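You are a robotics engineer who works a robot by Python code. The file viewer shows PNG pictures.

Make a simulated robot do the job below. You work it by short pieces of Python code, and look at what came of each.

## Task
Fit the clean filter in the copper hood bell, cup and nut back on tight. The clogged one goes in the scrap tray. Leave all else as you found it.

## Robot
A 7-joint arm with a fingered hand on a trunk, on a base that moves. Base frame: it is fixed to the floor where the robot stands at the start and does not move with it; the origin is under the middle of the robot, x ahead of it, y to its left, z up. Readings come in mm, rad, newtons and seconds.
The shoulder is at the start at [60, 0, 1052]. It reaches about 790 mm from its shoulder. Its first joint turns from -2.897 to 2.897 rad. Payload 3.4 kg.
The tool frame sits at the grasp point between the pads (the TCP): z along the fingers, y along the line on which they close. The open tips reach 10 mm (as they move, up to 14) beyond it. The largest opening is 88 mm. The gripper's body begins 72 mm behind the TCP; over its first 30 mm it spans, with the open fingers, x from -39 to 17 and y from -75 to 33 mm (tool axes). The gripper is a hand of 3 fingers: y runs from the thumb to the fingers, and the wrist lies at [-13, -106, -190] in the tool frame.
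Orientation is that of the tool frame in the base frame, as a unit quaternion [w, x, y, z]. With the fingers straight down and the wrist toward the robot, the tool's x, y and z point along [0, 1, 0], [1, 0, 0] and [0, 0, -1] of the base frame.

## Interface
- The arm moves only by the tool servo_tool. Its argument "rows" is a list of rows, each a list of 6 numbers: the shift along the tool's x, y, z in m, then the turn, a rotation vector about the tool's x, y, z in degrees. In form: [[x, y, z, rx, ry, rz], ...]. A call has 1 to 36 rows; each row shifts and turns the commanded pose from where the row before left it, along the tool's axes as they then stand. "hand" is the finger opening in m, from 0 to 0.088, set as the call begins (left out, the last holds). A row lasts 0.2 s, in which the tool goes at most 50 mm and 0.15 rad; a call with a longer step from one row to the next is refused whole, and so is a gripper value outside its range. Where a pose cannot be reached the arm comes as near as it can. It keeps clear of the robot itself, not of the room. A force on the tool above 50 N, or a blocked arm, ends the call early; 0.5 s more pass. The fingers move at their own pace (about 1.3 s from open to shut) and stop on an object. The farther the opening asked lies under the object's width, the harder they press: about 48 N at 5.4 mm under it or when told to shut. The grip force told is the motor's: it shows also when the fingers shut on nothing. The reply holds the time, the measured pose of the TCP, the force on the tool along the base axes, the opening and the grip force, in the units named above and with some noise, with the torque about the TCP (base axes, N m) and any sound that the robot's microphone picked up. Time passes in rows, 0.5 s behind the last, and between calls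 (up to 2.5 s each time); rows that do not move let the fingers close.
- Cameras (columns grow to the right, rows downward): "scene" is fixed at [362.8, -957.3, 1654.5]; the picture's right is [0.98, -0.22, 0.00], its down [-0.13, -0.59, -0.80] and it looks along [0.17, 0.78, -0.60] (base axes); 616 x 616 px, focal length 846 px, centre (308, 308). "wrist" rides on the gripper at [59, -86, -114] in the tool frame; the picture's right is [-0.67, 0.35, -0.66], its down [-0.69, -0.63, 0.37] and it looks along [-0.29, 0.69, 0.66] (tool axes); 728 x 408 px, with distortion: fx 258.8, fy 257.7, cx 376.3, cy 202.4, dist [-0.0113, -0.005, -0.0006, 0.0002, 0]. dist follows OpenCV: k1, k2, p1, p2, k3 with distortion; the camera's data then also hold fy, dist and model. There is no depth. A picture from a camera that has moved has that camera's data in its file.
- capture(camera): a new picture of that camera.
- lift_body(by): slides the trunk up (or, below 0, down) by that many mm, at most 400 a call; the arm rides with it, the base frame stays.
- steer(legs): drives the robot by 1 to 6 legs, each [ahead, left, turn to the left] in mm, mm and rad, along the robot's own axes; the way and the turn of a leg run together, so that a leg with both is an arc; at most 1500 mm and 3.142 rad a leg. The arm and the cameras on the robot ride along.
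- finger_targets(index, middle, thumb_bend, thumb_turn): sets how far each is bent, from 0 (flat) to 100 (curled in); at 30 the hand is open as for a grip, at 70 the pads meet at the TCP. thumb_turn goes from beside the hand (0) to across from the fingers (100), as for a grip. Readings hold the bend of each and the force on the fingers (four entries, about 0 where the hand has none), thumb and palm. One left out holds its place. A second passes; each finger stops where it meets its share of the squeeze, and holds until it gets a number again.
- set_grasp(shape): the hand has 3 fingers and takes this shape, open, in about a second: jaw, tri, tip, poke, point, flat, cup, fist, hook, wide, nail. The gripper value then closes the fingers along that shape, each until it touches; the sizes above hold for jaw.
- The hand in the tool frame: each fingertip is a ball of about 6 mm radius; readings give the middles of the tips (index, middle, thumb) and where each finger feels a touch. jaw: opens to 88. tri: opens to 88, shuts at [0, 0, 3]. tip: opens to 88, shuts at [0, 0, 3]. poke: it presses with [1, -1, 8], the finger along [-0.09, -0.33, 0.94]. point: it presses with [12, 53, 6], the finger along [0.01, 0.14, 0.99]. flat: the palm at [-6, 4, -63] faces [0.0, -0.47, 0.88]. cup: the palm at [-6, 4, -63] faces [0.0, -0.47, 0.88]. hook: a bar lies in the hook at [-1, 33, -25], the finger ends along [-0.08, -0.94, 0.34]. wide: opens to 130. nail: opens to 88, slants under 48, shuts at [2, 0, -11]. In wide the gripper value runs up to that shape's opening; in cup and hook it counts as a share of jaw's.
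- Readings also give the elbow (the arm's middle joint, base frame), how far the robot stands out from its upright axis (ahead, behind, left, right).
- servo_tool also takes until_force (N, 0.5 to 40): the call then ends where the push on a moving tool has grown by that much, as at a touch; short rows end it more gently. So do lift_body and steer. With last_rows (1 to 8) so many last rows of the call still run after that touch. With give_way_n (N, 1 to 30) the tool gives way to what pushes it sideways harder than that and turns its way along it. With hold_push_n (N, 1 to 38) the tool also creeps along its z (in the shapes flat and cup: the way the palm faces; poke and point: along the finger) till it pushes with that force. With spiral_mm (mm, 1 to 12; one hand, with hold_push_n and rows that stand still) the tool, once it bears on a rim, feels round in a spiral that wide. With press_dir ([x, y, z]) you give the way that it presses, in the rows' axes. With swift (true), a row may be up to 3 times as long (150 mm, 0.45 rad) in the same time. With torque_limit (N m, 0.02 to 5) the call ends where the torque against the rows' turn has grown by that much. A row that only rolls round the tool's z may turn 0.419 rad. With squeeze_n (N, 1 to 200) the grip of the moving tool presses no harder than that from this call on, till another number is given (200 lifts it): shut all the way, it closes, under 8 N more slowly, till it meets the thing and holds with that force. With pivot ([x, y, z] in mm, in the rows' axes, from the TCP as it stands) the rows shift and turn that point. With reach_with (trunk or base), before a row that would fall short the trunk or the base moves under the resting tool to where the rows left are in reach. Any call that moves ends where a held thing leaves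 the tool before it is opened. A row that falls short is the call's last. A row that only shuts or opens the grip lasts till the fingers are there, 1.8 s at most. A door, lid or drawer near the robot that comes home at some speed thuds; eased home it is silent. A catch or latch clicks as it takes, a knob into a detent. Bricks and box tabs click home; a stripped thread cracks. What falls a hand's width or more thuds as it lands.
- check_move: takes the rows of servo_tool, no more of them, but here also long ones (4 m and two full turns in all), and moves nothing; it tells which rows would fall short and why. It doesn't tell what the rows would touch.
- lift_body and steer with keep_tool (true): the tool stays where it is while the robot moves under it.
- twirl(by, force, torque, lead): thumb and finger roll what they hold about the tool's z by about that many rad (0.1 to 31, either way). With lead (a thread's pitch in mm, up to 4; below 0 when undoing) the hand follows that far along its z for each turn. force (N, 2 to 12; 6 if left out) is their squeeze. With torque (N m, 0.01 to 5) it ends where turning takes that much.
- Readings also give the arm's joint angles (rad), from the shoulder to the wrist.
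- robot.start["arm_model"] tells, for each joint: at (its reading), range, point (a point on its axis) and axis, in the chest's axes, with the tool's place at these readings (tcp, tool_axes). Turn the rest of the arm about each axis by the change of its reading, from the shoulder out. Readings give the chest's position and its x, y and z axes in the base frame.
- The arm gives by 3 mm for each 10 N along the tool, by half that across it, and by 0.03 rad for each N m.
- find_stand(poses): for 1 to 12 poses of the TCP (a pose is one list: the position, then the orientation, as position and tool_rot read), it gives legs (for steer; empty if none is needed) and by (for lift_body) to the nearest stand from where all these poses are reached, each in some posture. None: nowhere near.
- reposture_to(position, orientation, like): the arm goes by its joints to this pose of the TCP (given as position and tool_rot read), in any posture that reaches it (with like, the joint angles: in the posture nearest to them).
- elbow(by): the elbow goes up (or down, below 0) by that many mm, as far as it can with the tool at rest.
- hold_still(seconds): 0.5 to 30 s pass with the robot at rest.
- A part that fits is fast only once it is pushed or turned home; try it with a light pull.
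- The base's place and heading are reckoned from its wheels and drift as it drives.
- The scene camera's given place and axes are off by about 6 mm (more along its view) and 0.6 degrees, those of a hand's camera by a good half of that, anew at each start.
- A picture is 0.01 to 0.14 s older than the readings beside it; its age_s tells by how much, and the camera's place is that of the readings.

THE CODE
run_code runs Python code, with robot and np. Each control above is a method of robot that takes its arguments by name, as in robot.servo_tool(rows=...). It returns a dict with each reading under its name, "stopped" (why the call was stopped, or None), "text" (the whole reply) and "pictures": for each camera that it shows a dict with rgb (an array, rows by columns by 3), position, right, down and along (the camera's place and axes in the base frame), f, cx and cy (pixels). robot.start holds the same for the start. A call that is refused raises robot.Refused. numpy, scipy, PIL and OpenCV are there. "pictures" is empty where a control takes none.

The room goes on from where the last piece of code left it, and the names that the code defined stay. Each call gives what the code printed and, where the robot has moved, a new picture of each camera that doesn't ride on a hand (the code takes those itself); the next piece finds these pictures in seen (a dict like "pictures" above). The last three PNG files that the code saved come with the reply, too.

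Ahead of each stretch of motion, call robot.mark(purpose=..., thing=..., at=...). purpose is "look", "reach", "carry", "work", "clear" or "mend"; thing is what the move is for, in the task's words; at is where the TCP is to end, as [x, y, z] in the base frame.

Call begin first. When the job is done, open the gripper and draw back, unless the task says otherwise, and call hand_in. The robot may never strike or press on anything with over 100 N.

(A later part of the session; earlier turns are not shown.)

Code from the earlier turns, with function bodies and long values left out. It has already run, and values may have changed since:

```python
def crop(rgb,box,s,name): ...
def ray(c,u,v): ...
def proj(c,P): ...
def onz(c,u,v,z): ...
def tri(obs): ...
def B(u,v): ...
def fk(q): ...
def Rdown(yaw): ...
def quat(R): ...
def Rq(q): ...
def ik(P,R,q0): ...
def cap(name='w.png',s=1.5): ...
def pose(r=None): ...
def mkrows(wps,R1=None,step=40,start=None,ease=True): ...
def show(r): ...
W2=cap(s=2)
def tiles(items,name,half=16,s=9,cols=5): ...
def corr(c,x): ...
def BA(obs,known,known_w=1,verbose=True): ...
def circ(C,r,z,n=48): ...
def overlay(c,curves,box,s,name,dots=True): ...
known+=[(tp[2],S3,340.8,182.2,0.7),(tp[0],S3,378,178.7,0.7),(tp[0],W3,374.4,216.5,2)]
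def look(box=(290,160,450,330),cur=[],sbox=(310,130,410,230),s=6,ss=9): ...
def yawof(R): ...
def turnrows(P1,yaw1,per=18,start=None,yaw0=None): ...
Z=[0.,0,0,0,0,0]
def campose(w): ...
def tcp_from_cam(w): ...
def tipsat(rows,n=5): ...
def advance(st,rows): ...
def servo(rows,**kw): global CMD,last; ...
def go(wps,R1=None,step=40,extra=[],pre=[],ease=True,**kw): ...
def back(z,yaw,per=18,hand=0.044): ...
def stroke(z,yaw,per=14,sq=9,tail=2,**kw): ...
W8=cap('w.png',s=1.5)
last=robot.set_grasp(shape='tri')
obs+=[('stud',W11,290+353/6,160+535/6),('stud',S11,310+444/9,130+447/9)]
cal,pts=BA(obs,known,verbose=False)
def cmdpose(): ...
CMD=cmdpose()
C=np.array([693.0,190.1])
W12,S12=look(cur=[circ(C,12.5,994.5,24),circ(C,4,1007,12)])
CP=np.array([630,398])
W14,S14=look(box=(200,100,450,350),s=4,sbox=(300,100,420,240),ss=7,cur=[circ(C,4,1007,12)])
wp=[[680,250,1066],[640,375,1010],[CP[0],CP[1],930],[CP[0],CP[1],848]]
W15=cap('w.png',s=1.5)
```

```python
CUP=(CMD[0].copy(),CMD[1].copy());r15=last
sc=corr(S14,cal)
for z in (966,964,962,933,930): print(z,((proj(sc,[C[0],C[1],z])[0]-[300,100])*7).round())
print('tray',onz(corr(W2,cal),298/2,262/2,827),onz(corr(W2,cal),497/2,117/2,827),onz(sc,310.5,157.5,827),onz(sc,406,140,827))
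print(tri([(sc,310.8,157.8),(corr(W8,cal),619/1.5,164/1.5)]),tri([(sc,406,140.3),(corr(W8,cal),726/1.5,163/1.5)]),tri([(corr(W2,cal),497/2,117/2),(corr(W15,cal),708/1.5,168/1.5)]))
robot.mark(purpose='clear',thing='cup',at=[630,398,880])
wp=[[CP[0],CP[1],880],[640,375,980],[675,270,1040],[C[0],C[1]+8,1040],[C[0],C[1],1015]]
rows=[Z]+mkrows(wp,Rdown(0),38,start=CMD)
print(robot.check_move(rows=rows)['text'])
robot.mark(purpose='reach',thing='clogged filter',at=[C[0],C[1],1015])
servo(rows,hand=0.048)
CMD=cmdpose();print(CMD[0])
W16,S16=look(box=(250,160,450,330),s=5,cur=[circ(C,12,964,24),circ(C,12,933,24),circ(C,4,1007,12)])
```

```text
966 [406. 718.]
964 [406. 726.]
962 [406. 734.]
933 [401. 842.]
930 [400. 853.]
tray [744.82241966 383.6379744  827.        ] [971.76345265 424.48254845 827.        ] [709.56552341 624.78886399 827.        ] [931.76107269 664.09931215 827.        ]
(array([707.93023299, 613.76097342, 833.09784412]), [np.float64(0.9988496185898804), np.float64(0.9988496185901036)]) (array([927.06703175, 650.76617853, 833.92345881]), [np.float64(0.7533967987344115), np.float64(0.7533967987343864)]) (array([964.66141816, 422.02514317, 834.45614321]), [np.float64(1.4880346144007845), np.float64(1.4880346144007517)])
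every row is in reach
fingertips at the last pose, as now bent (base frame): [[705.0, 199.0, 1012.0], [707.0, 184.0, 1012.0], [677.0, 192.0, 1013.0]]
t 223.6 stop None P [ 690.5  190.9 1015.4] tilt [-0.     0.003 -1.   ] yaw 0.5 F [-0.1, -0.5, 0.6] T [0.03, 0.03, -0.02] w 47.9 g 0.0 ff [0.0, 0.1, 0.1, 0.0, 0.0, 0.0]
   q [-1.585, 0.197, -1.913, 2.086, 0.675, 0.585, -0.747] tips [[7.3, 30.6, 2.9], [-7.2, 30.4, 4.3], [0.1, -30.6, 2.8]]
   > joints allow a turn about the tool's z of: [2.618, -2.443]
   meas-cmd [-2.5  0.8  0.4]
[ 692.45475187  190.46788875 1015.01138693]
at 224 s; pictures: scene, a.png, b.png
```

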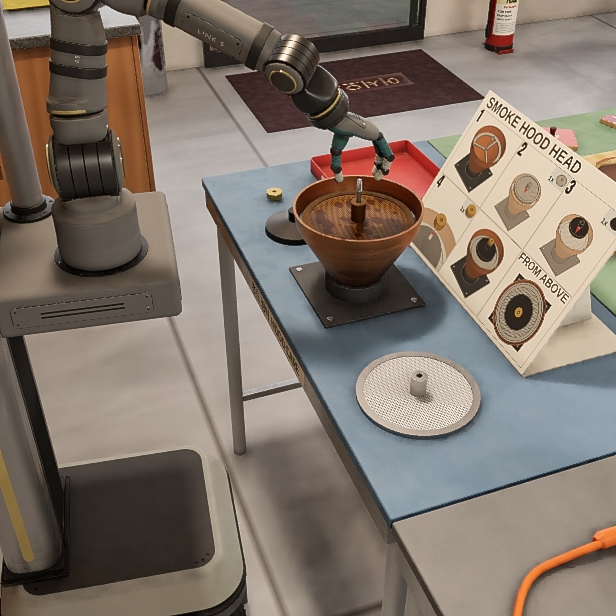

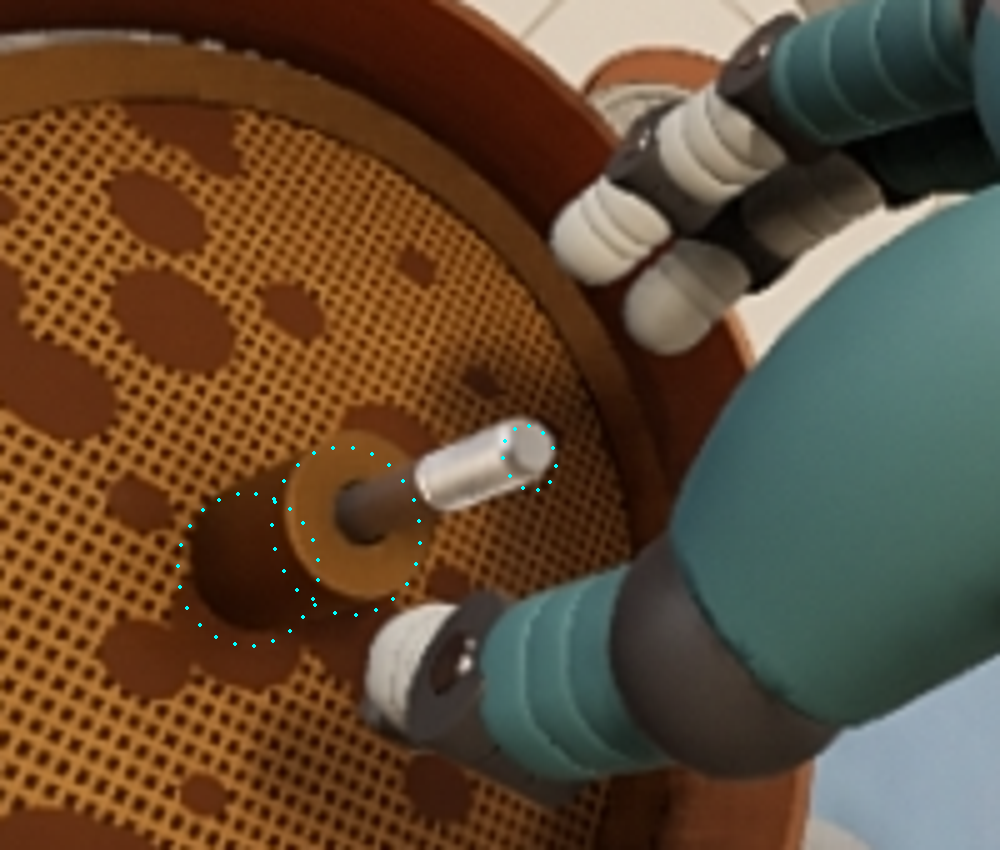

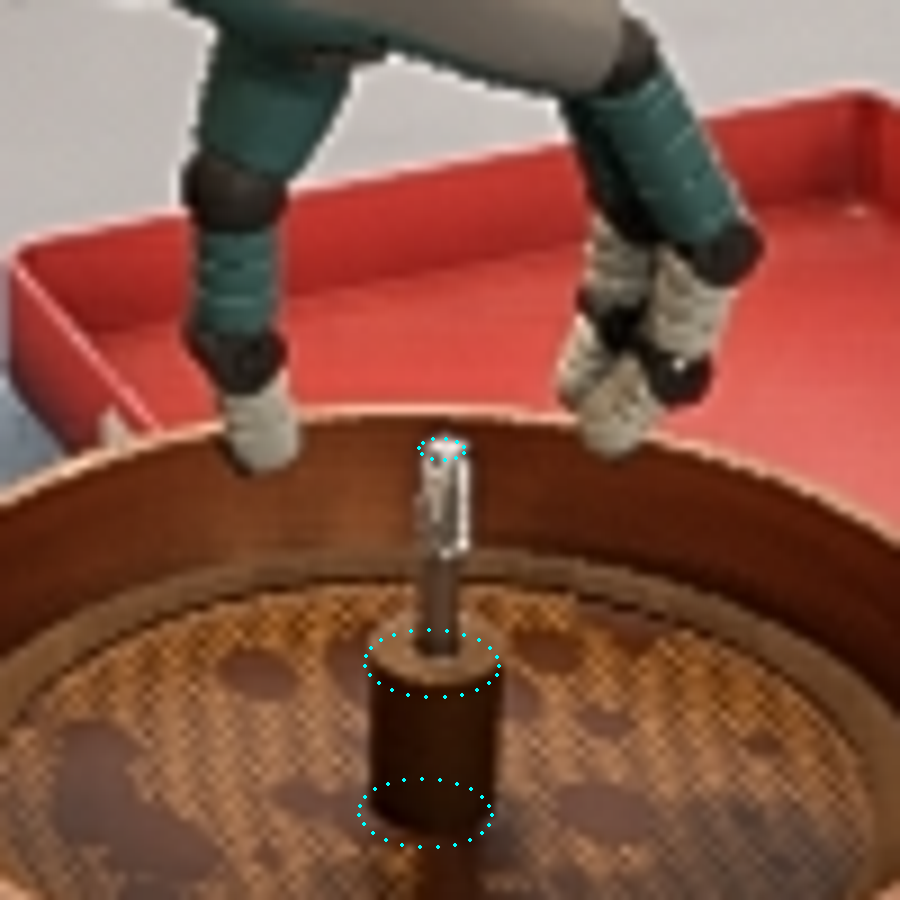

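```python
obs+=[('stud',W12,290+588/6,160+472/6),('stud',W16,250+529/5,160+451/5),('ohub',W16,322.2,262.6),('ohub',S16,310+438/9,130+650/9),('nut2',W15,294.5/1.5,144/1.5)]
cal,pts=BA(obs,known,verbose=False);print(cal.round(2),pts['stud'],pts['ohub'],pts['nut'],pts['nut2'],pts['hub'])
H=np.array([693.6,190.2])
robot.mark(purpose='reach',thing='clogged filter',at=[H[0],H[1],958])
go([[H[0],H[1],995],[H[0],H[1],958]],Rdown(0),step=18)
W17=cap(None);r17=last
servo([Z,Z,Z],hand=0.0,squeeze_n=14)
W18,S18=look(cur=[circ(H,12,966,24),circ(C,4,1007,12)]);r18=last
```

```text
[ 1.61  0.14  8.25 -0.2  -0.23 -0.42  2.58 -0.09  1.66 -0.25  0.26  0.24] [ 693.2822493   190.58259371 1006.7546331 ] [694.52113807 191.02821846 966.38180783] [ 693.36381412  190.93707555 1012.03450547] [611.74340957 517.21238489 816.63969657] [716.62428513 -89.29017279 835.09664248]
t 225.2 stop None P [692.8 190.9 959.6] tilt [ 0.003 -0.    -1.   ] yaw -0.2 F [0.9, 0.3, 0.0] T [0.0, 0.01, -0.01] w 47.9 g 0.1 ff [0.1, 0.1, 0.0, 0.0, 0.0, 0.0]
   q [-0.972, 0.127, -1.248, 2.18, 0.773, 0.374, -0.878] tips [[7.3, 30.6, 2.9], [-7.2, 30.4, 4.3], [0.1, -30.6, 2.8]]
   > joints allow a turn about the tool's z of: [3.316, -3.142]
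   meas-cmd [-0.8  0.7  1.6]
t 227.4 stop None P [692.9 191.2 959.5] tilt [ 0.003 -0.    -1.   ] yaw -0.2 F [0.9, 0.0, 1.1] T [-0.03, -0.04, 0.01] w 15.3 g 10.9 ff [4.0, 5.6, 0.0, 0.0, 9.0, 0.0]
   q [-0.974, 0.127, -1.25, 2.18, 0.773, 0.374, -0.878] tips [[8.9, 11.9, 3.3], [-8.4, 13.2, 4.3], [-0.2, -16.3, 2.6]]
   > mean force: [0.28, 0.19, 0.13]
   > touch: [[6.1, 8.2, 3.0], [-6.6, 10.5, 4.2], [-1.2, -12.4, 2.3]]
   > joints allow a turn about the tool's z of: [3.316, -3.142]
   meas-cmd [-0.7  1.   1.5]
at 227 s; pictures: scene, a.png, b.png
```

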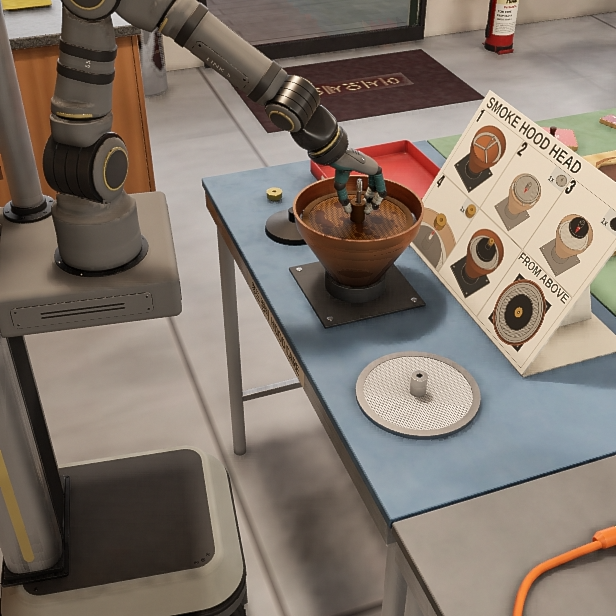

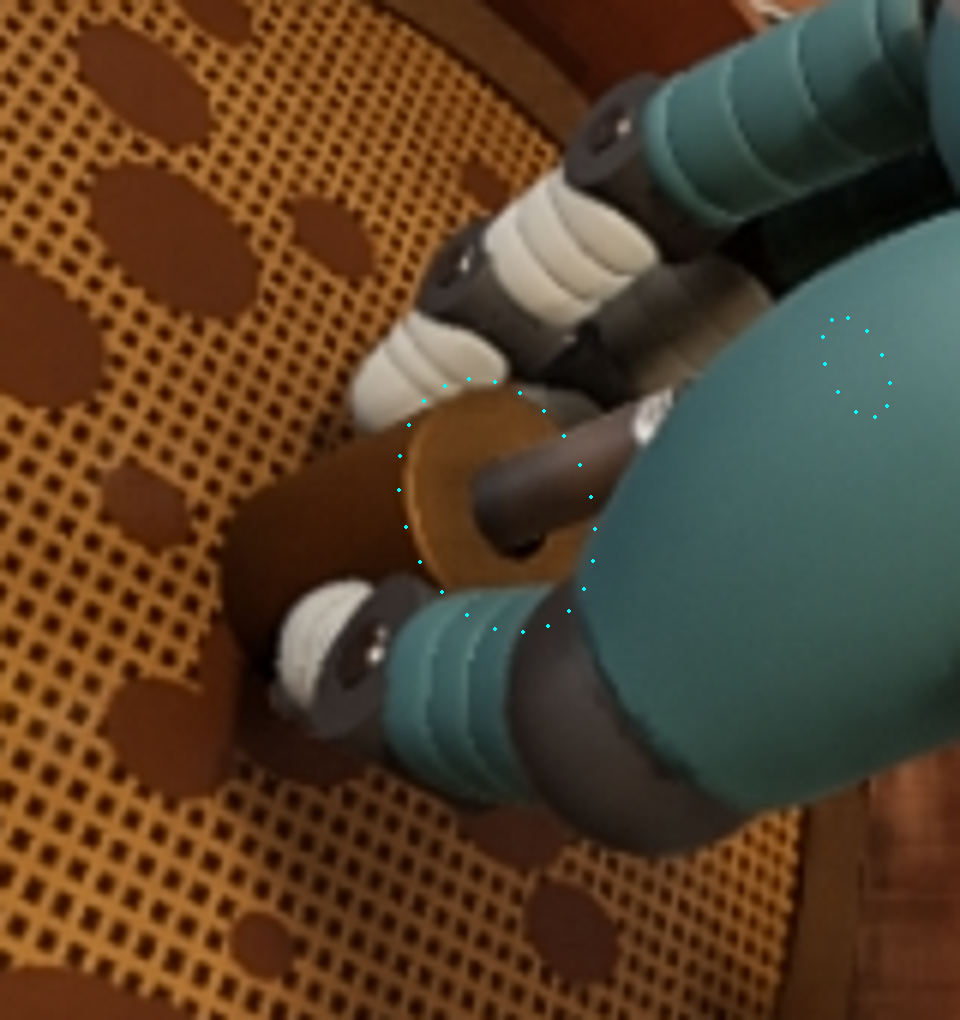

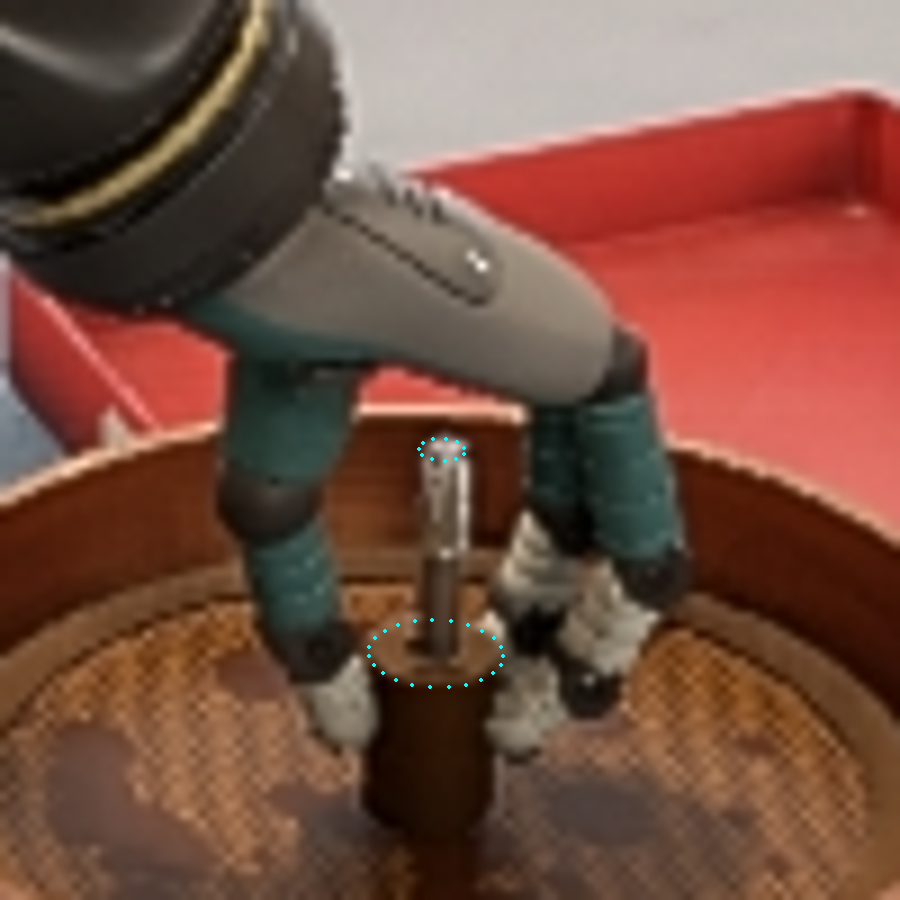

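```python
TR=np.array([836,518])
robot.mark(purpose='carry',thing='clogged filter',at=[TR[0],TR[1],830])
go([[H[0]+0.3,H[1],1000],[H[0]+0.3,H[1],1052]],Rdown(0),step=10,until_force=7)
W19,S19=look(box=(130,60,450,400),s=3,sbox=(280,100,440,260),ss=6,cur=[circ(C,4,1007,12)]);r19=last
```

```text
t 231.7 stop None P [ 693.8  191.1 1052.6] tilt [ 0.004 -0.001 -1.   ] yaw 0.0 F [0.4, -0.7, -1.9] T [-0.04, 0.0, 0.0] w 14.8 g 14.4 ff [5.5, 7.9, 0.0, 0.0, 12.3, 0.0]
   q [-0.923, -0.213, -1.054, 2.005, -0.141, 0.6, -0.086] tips [[7.2, 11.5, 3.1], [-8.4, 13.2, 4.3], [0.4, -15.0, 1.6]]
   > touch: [[5.1, 7.6, 2.9], [-7.0, 10.8, 3.4], [-0.5, -10.5, 1.8]]
   > joints allow a turn about the tool's z of: [2.618, -2.269]
   meas-cmd [-0.1  0.9  0.6]
at 232 s; pictures: scene, a.png, b.png
```

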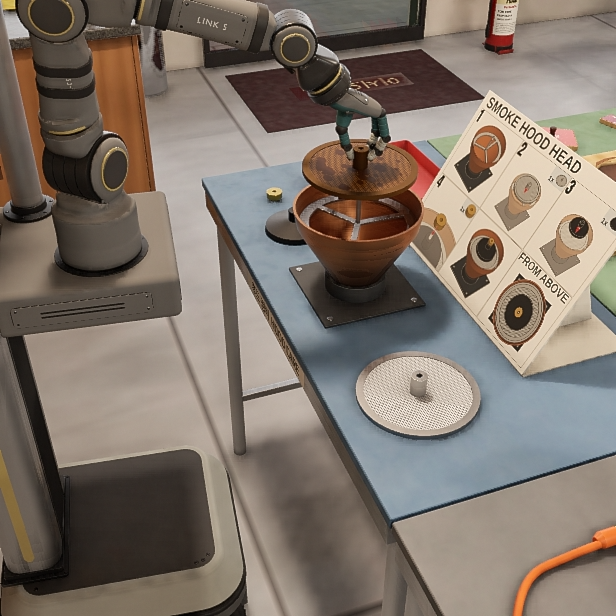

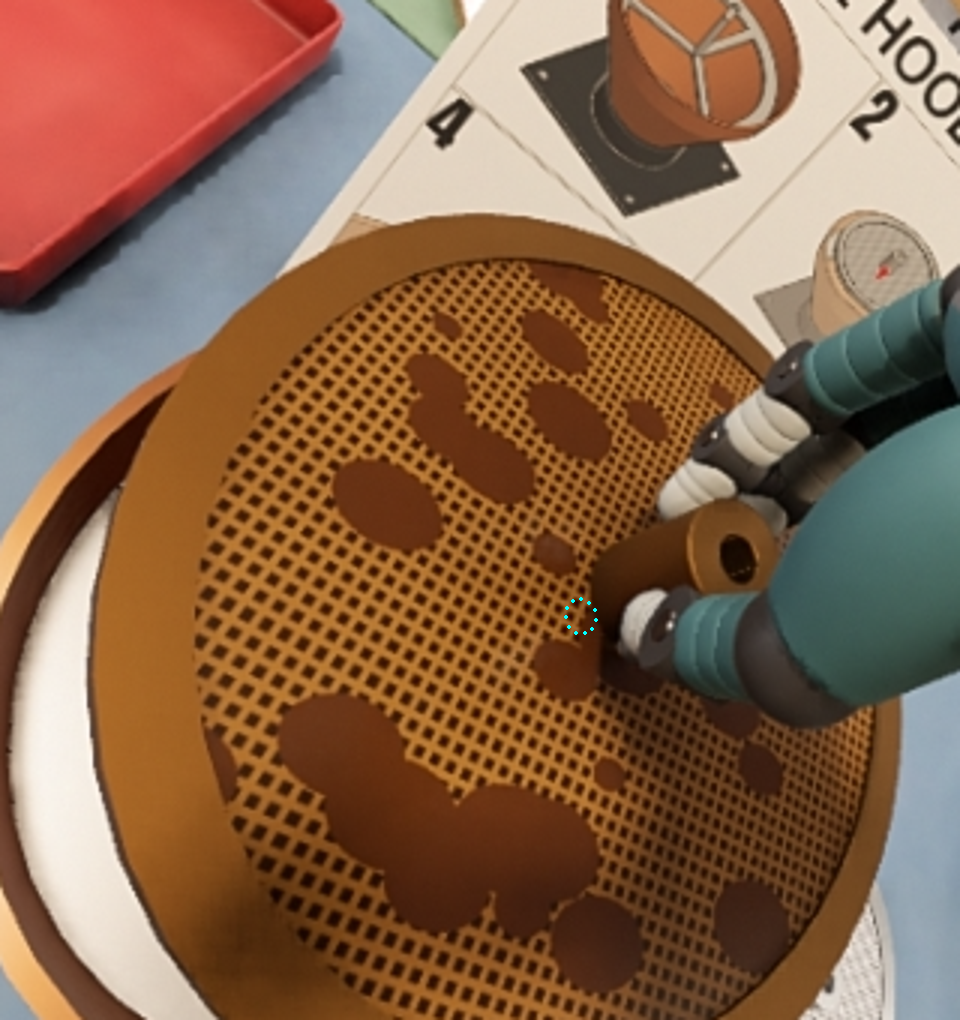

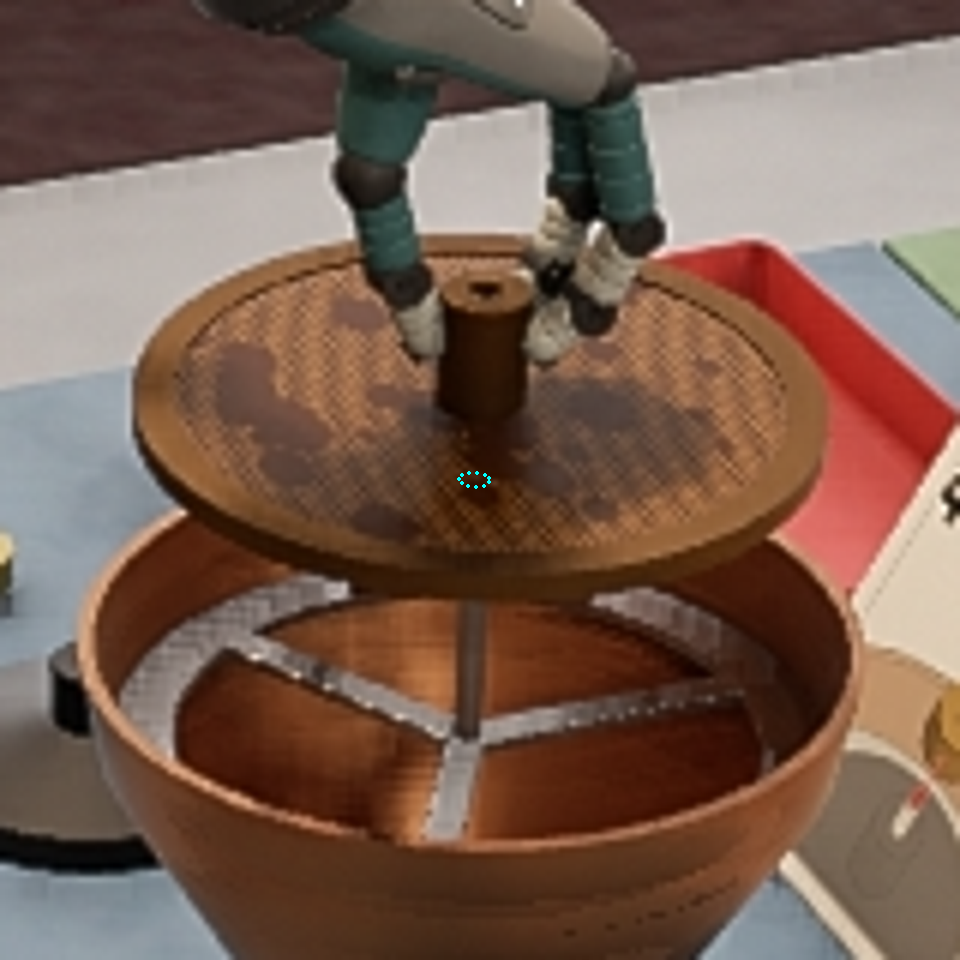

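```python
wp=[[705,250,1058],[760,420,1020],[822,505,940],[TR[0],TR[1],885]]
print(robot.check_move(rows=mkrows(wp+[[TR[0],TR[1],825]],Rdown(26),36,start=CMD))['text'])
go(wp,Rdown(26),step=36)
CMD=cmdpose();print(CMD[0])
W20=cap('w.png',s=1.5);S20=robot.capture(camera='scene')['pictures']['scene']
overlay(S20,[circ(pose()[0],91,pose()[0][2]-28),circ(TR,91,806)],(290,100,470,240),6,'b.png')
```

```text
every row is in reach
fingertips at the last pose, as now bent (base frame): [[846.0, 528.0, 821.0], [854.0, 515.0, 820.0], [825.0, 510.0, 822.0]]
t 235.7 stop None P [839.9 517.1 883.7] tilt [ 0.    -0.007 -1.   ] yaw 25.6 F [0.4, -0.2, -2.0] T [0.0, -0.01, -0.04] w 14.6 g 13.9 ff [5.1, 9.2, 0.0, 0.0, 13.0, 0.0]
   q [-0.654, 0.915, -0.396, 1.185, 0.597, 0.487, -0.384] tips [[7.2, 11.5, 3.1], [-7.2, 13.3, 4.1], [-1.2, -15.0, 1.9]]
   > touch: [[5.0, 7.9, 2.3], [-6.9, 10.7, 4.4], [-2.1, -10.4, 1.7]]
   > joints allow a turn about the tool's z of: [1.047, -0.873]
   meas-cmd [ 3.9 -0.9 -1.3]
[838.55283305 516.7622467  884.04574408]
at 236 s; pictures: scene, w.png, b.png
```

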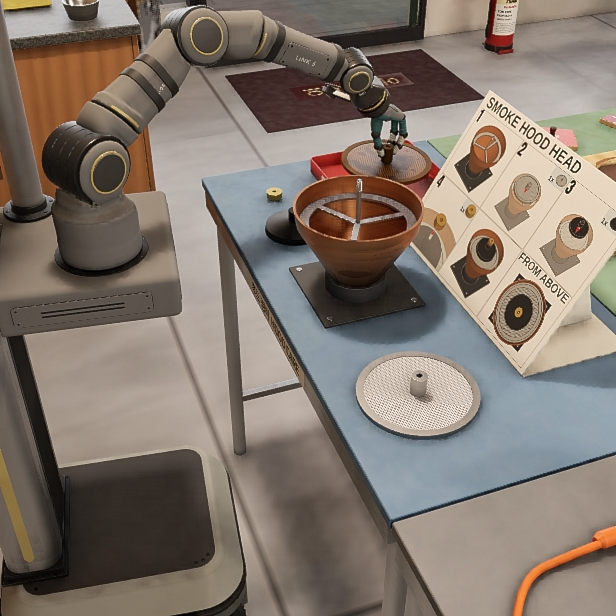

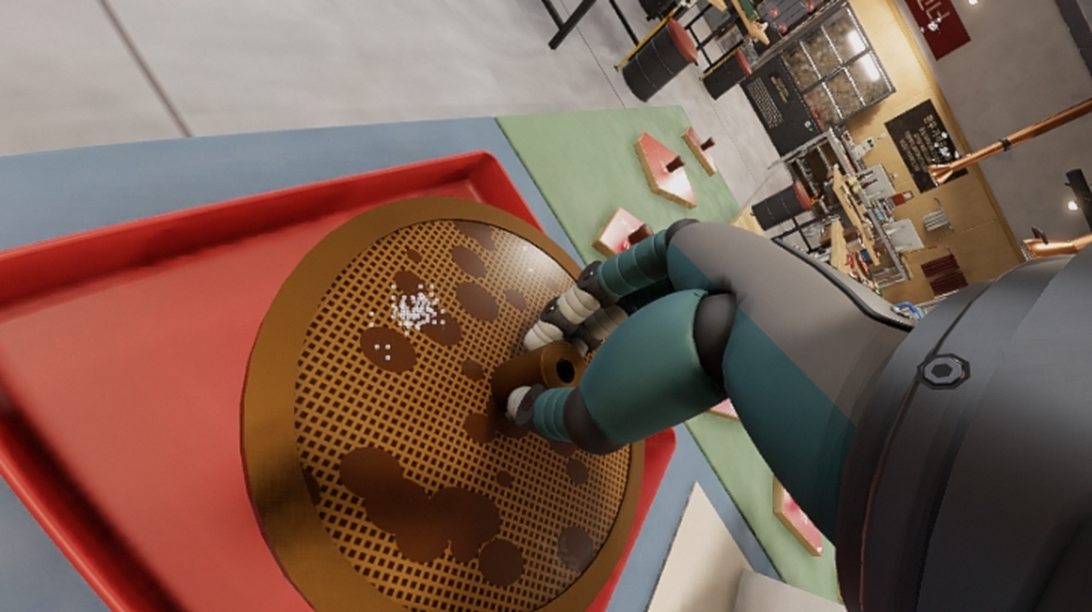

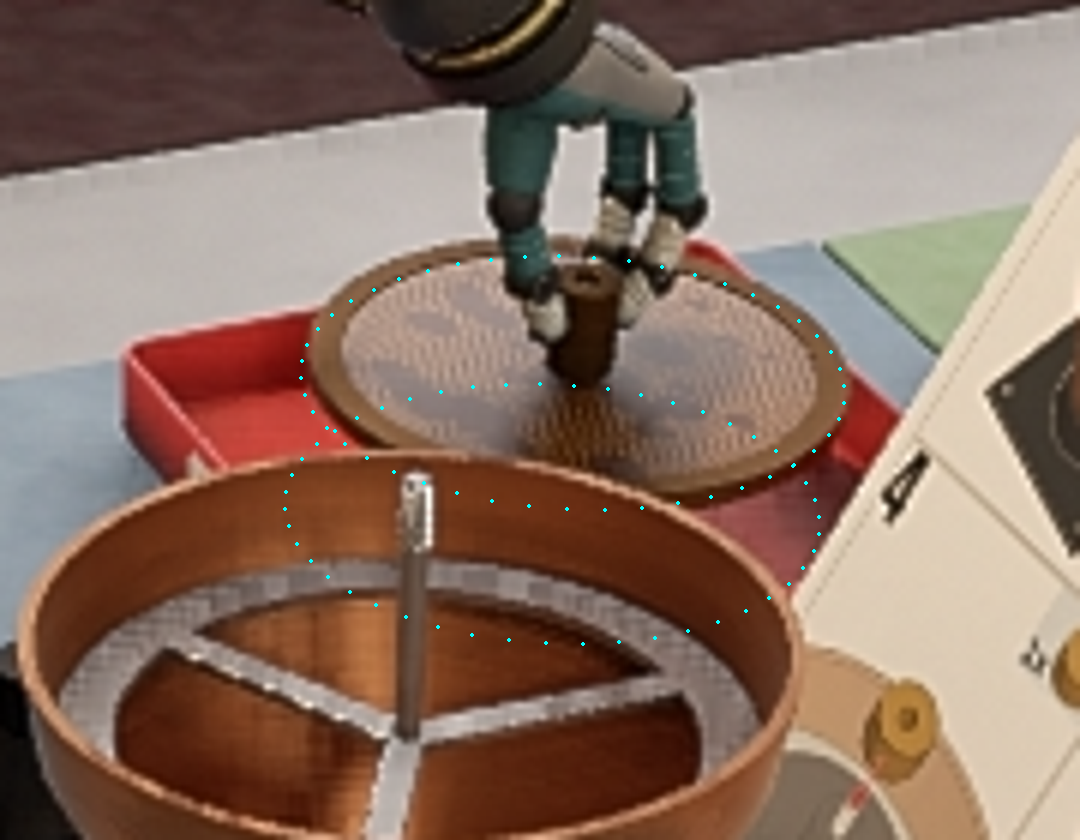

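```python
go([[TR[0]-1,TR[1],850],[TR[0]-1,TR[1],826]],Rdown(26),step=6,until_force=3.5)
W21=cap('w.png',s=1.5);S21=robot.capture(camera='scene')['pictures']['scene']
overlay(S21,[circ(TR,91,810)],(290,100,470,240),6,'b.png')
```

```text
t 238.8 stop stopped in row 11: the force on the tool changed by as much as was asked; the commanded pose now lies on the row's line, as far along as the tool got P [836.2 517.7 832.2] tilt [ 0.003 -0.002 -1.   ] yaw 26.1 F [0.1, 0.1, -0.7] T [-0.03, -0.04, 0.01] w 15.0 g 14.0 ff [5.6, 9.5, 0.1, 0.0, 13.4, 0.0]
   q [-0.604, 0.99, -0.304, 1.208, 0.625, 0.365, -0.452] tips [[7.2, 11.5, 3.1], [-7.0, 12.4, 3.5], [0.1, -15.3, 2.3]]
   > touch: [[4.2, 8.3, 3.4], [-7.0, 10.2, 2.9], [-1.2, -11.9, 1.4]]
   > joints allow a turn about the tool's z of: [1.222, -0.873]
   > stopped in row 11: the force on the tool changed by as much as was asked; the commanded pose now lies on the row's line, as far along as the tool got
   resync [835.7 518.2 831.8] [ 0.002 -0.002 -1.   ]
at 239 s; pictures: scene, w.png, b.png
```

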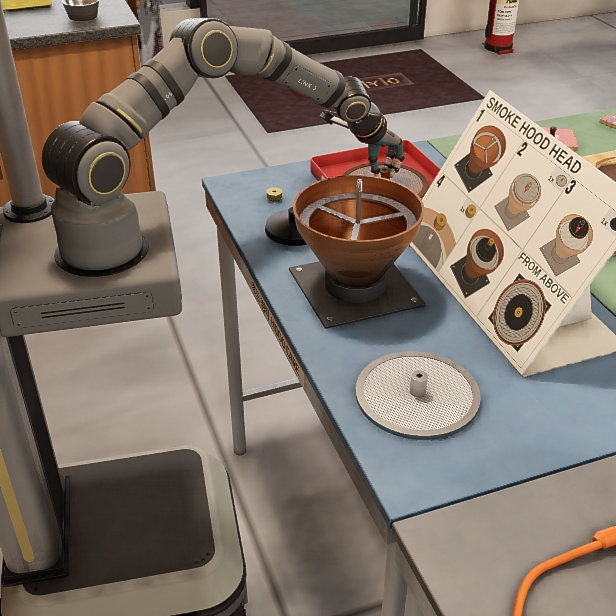

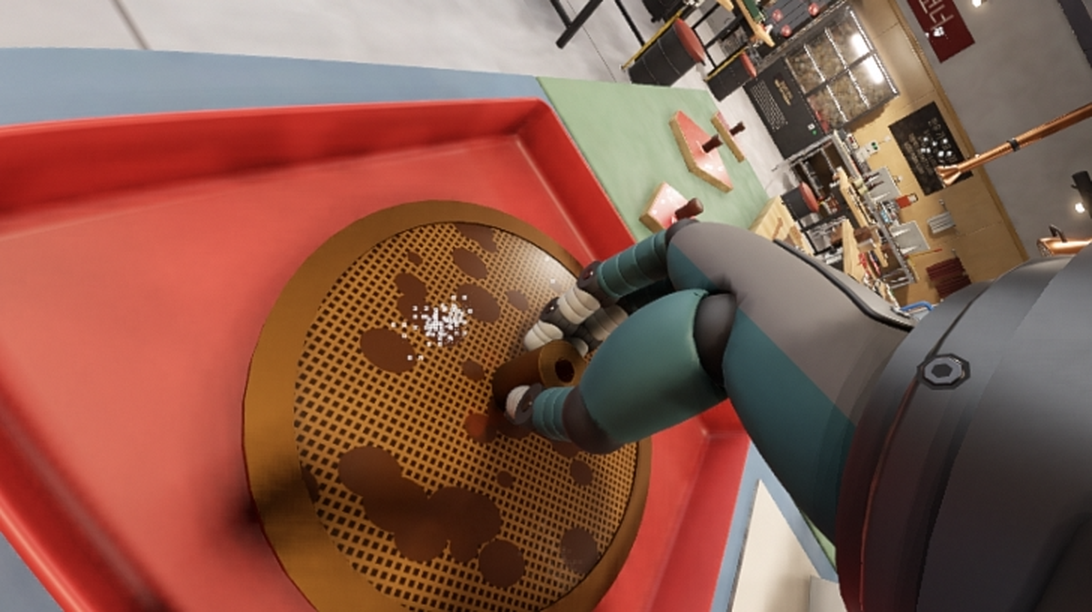

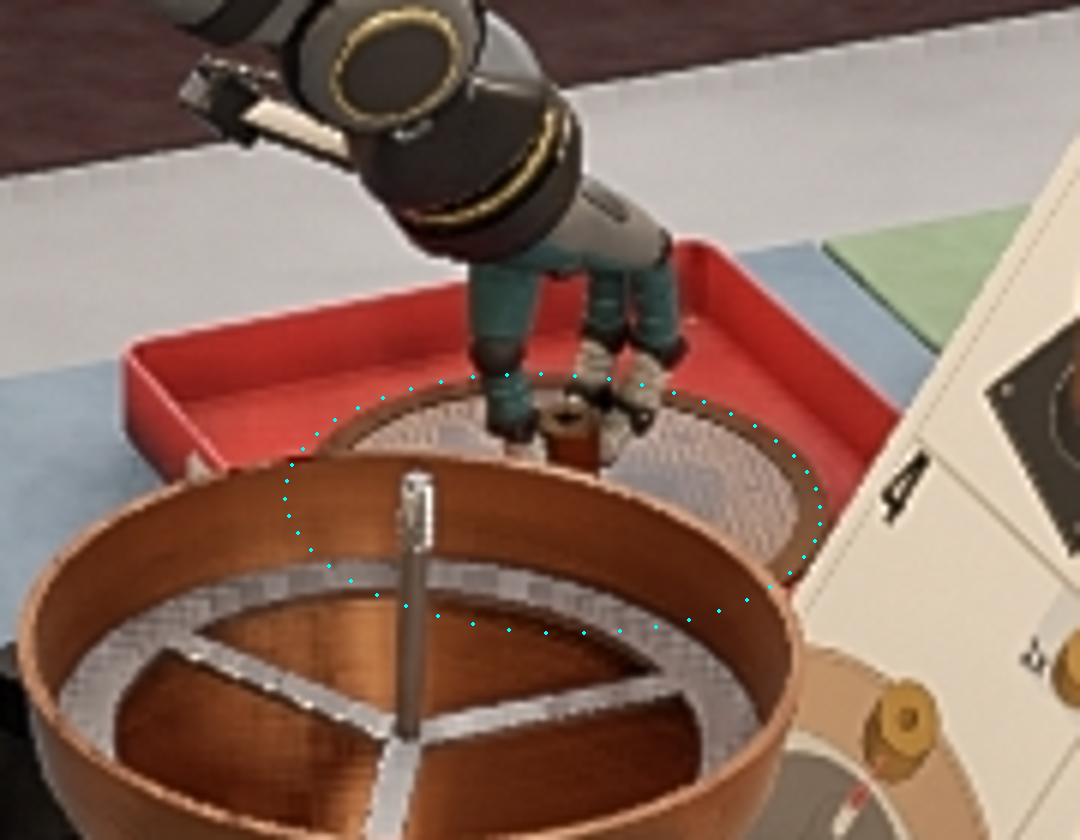

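```python
robot.mark(purpose='reach',thing='clean filter',at=[716.6,-89.3,828])
F=pts['hub'][:2].copy()
wp=[[835.5,518,875],[800,450,980],[745,200,1040],[722,-10,1000],[F[0],F[1]+4,915],[F[0],F[1],868]]
rows=[Z]+mkrows(wp,Rdown(-20),42,start=CMD)
print(len(rows),robot.check_move(rows=rows)['text'])
servo(rows,hand=0.048)
CMD=cmdpose();print(CMD[0])
W22,S22=look(box=(250,160,450,330),s=5,sbox=(370,310,470,410),cur=[circ(F,12,835,24),circ(F,12,806,24)])
```

```text
22 every row is in reach
fingertips at the last pose, as now bent (base frame): [[729.0, -86.0, 861.0], [726.0, -100.0, 861.0], [702.0, -84.0, 862.0]]
t 245.0 stop None P [714.4 -87.9 866.8] tilt [-0.005  0.007 -1.   ] yaw -19.9 F [1.0, -0.3, 0.3] T [-0.03, -0.01, 0.0] w 47.3 g 0.0 ff [0.1, 0.1, 0.0, 0.0, 0.0, 0.0]
   q [0.321, 0.806, -0.613, 1.548, 1.319, 0.616, -1.323] tips [[7.3, 30.1, 3.2], [-7.9, 29.6, 3.1], [-0.2, -31.4, 2.8]]
   > joints allow a turn about the tool's z of: [2.094, -1.222]
   meas-cmd [-2.2  1.4 -1.2]
[716.31707002 -88.94045775 864.3510558 ]
at 245 s; pictures: scene, a.png, b.png
```

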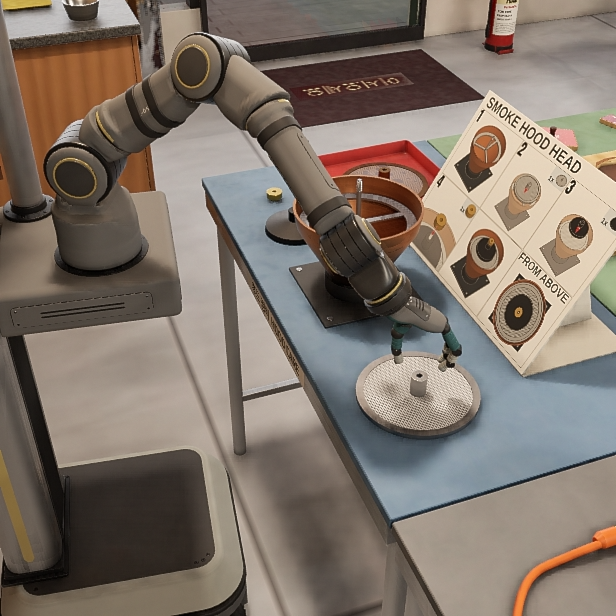

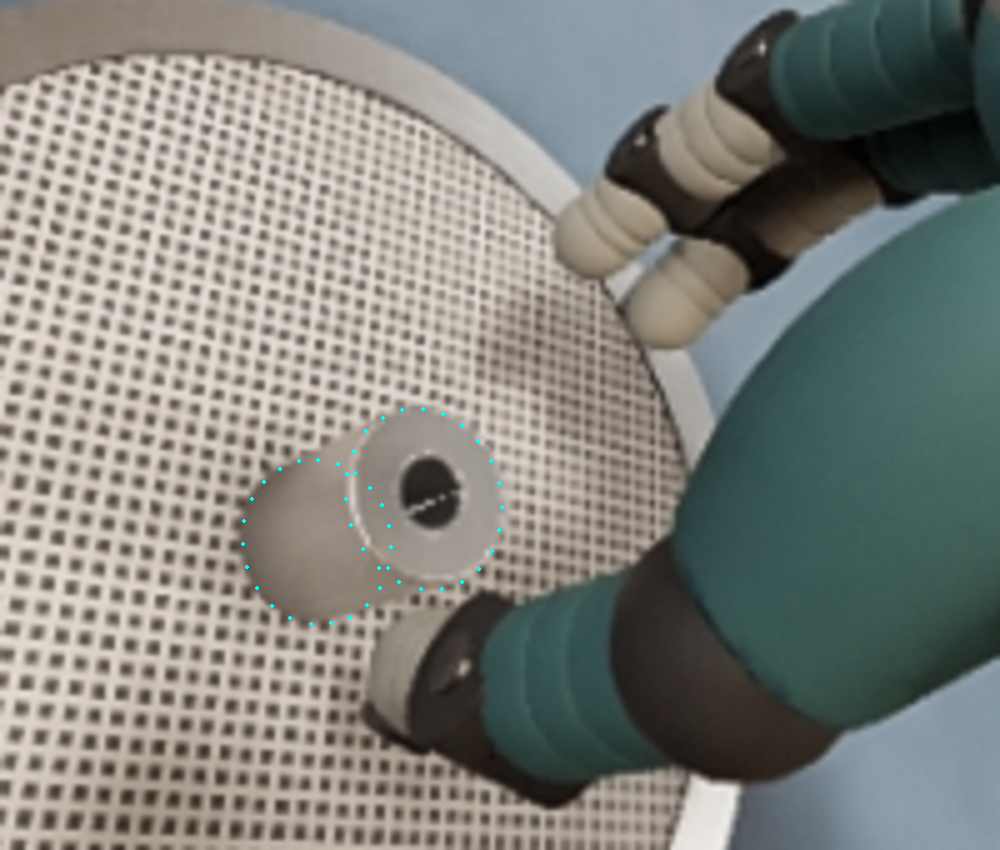

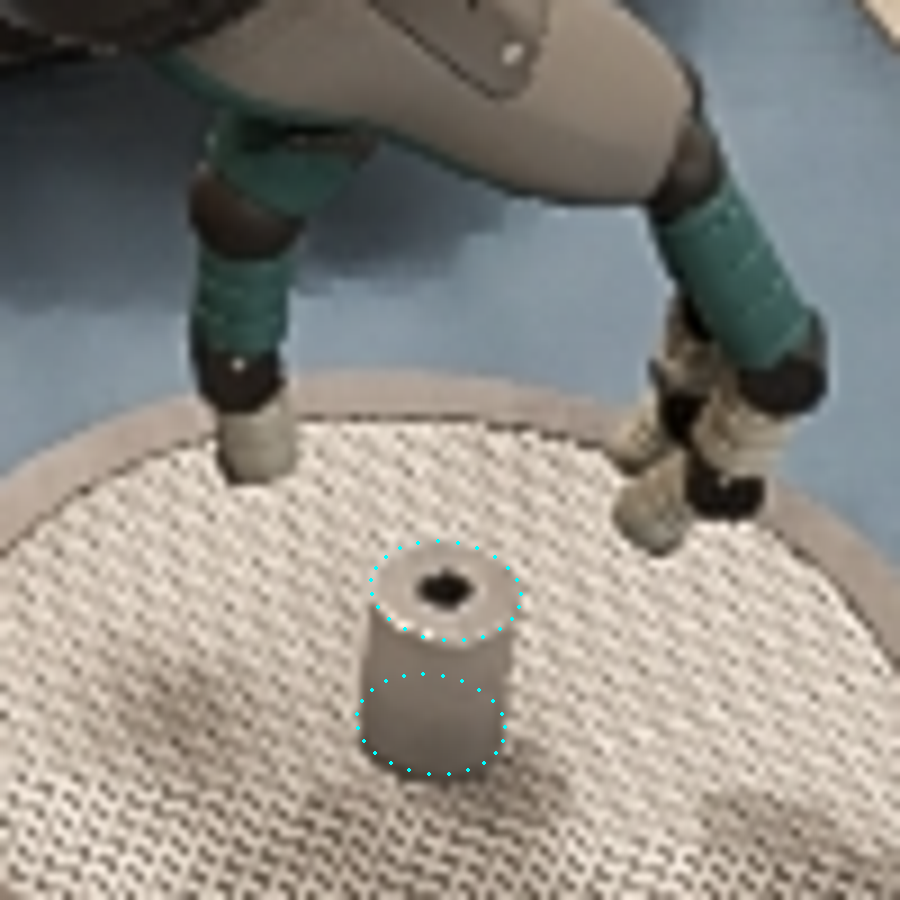

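```python
go([[F[0]+0.5,F[1],850],[F[0]+0.5,F[1],827]],Rdown(-20),step=16)
servo([Z,Z,Z],hand=0.0,squeeze_n=14)
W23,S23=look(sbox=(370,310,470,410),cur=[circ(F,12,835,24)]);r23=last
```

```text
t 247.2 stop None P [717.3 -87.6 827.2] tilt [ 0.002 -0.003 -1.   ] yaw -19.8 F [0.5, -0.5, 0.3] T [0.03, -0.01, 0.02] w 47.3 g 0.1 ff [0.0, 0.0, 0.0, 0.0, 0.0, 0.0]
   q [0.377, 0.874, -0.524, 1.546, 1.438, 0.545, -1.464] tips [[7.3, 30.1, 3.2], [-7.9, 29.6, 3.1], [-0.2, -31.4, 2.8]]
   > joints allow a turn about the tool's z of: [2.094, -1.222]
   meas-cmd [0.2 1.7 0.2]
t 249.4 stop None P [717.5 -88.  827.1] tilt [ 0.002 -0.003 -1.   ] yaw -19.8 F [0.3, 0.1, 0.6] T [-0.04, 0.05, -0.01] w 13.6 g 10.7 ff [3.4, 7.1, 0.0, 0.1, 10.1, 0.0]
   q [0.377, 0.876, -0.524, 1.545, 1.438, 0.545, -1.463] tips [[8.3, 11.1, 2.8], [-7.2, 13.3, 3.7], [-0.7, -16.5, 2.3]]
   > mean force: [-0.19, -0.02, -0.02]
   > touch: [[4.2, 8.0, 2.8], [-6.4, 9.9, 4.5], [-0.4, -12.2, 3.4]]
   > joints allow a turn about the tool's z of: [2.094, -1.222]
   meas-cmd [0.4 1.3 0.1]
at 249 s; pictures: scene, a.png, b.png
```

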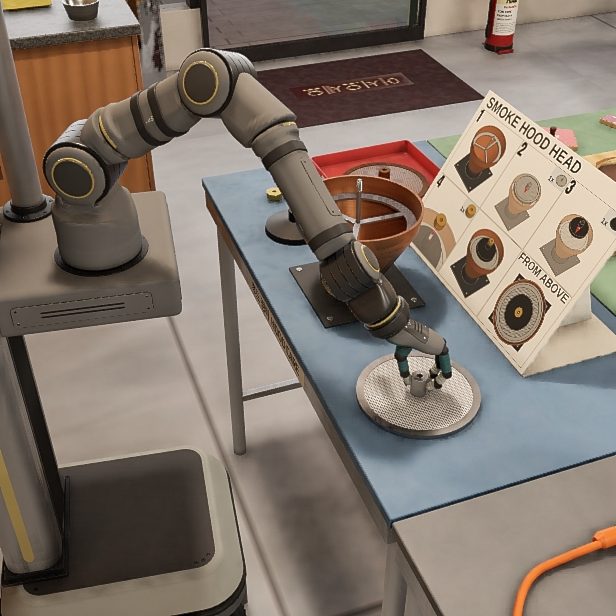

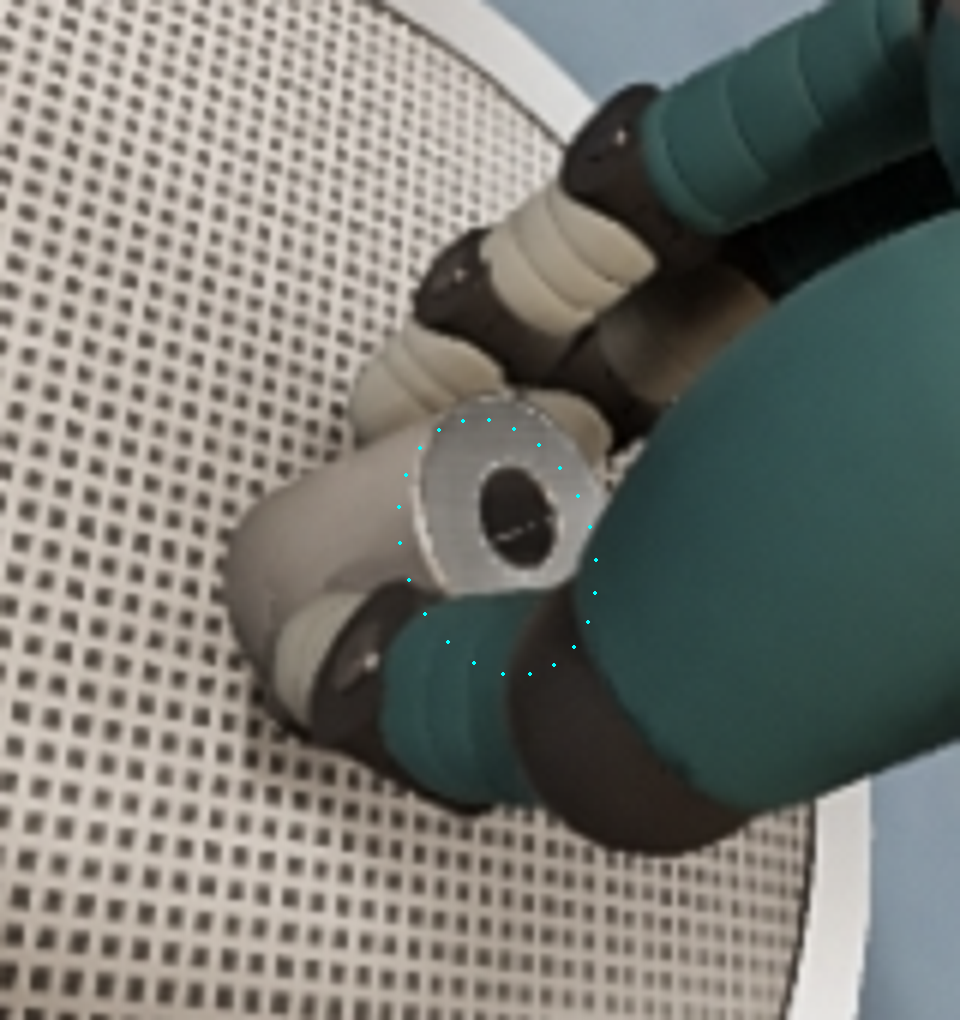

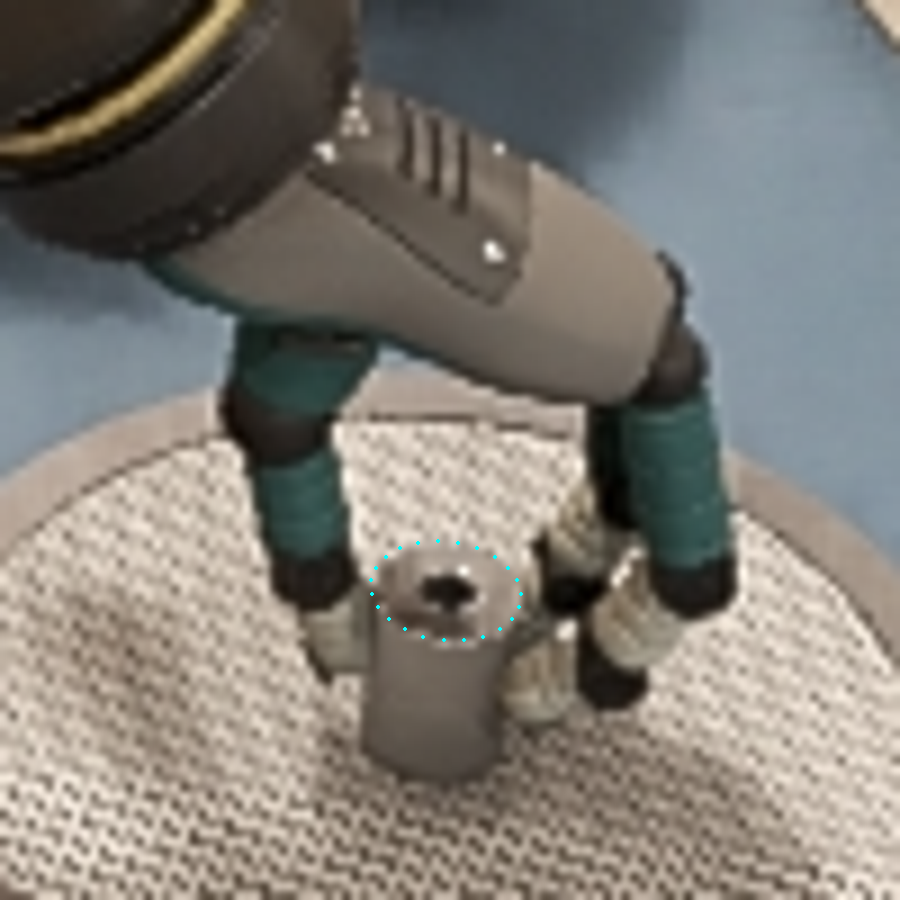

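```python
robot.mark(purpose='carry',thing='clean filter',at=[693.6,190.5,960])
wp=[[F[0],F[1],880],[712,-60,1000],[702,50,1058],[694,170,1058],[693.6,190.4,1046]]
print(robot.check_move(rows=mkrows(wp,Rdown(0),32,start=CMD))['text'])
go(wp,Rdown(0),step=32)
CMD=cmdpose();print(CMD)
W24,S24=look(box=(130,60,450,400),s=3,sbox=(280,100,440,260),ss=6,cur=[circ(C,4,1007,12)]);r24=last
tiles([('old',W19,376,246),('new',W24,376,246),('old',S19,360.5,148),('new',S24,360.5,148)],'c.png',half=25,s=9,cols=2)
```

```text
every row is in reach
fingertips at the last pose, as now bent (base frame): [[704.0, 199.0, 1042.0], [706.0, 184.0, 1041.0], [677.0, 191.0, 1042.0]]
t 253.5 stop None P [ 693.2  190.2 1045.5] tilt [ 0.008  0.    -1.   ] yaw 0.0 F [-0.2, -0.2, -1.2] T [0.0, 0.01, -0.01] w 13.5 g 13.9 ff [4.2, 8.9, 0.1, 0.0, 12.9, 0.0]
   q [-0.436, -0.113, -0.639, 2.023, 0.113, 0.574, -0.291] tips [[7.0, 8.6, 3.0], [-8.3, 12.3, 4.0], [-1.4, -16.1, 2.0]]
   > touch: [[5.5, 7.3, 3.8], [-8.0, 10.3, 4.3], [-1.2, -11.7, 1.7]]
   > joints allow a turn about the tool's z of: [2.618, -2.094]
   meas-cmd [-0.4 -0.2 -0.5]
(array([ 693.37756708,  191.15338027, 1045.15357402]), array([[-3.40875029e-04,  9.99972636e-01,  7.38997037e-03],
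       [ 9.99999075e-01,  3.50594874e-04, -1.31401962e-03],
       [-1.31657455e-03,  7.38951562e-03, -9.99971830e-01]]))
at 254 s; pictures: scene, a.png, b.png, c.png
```

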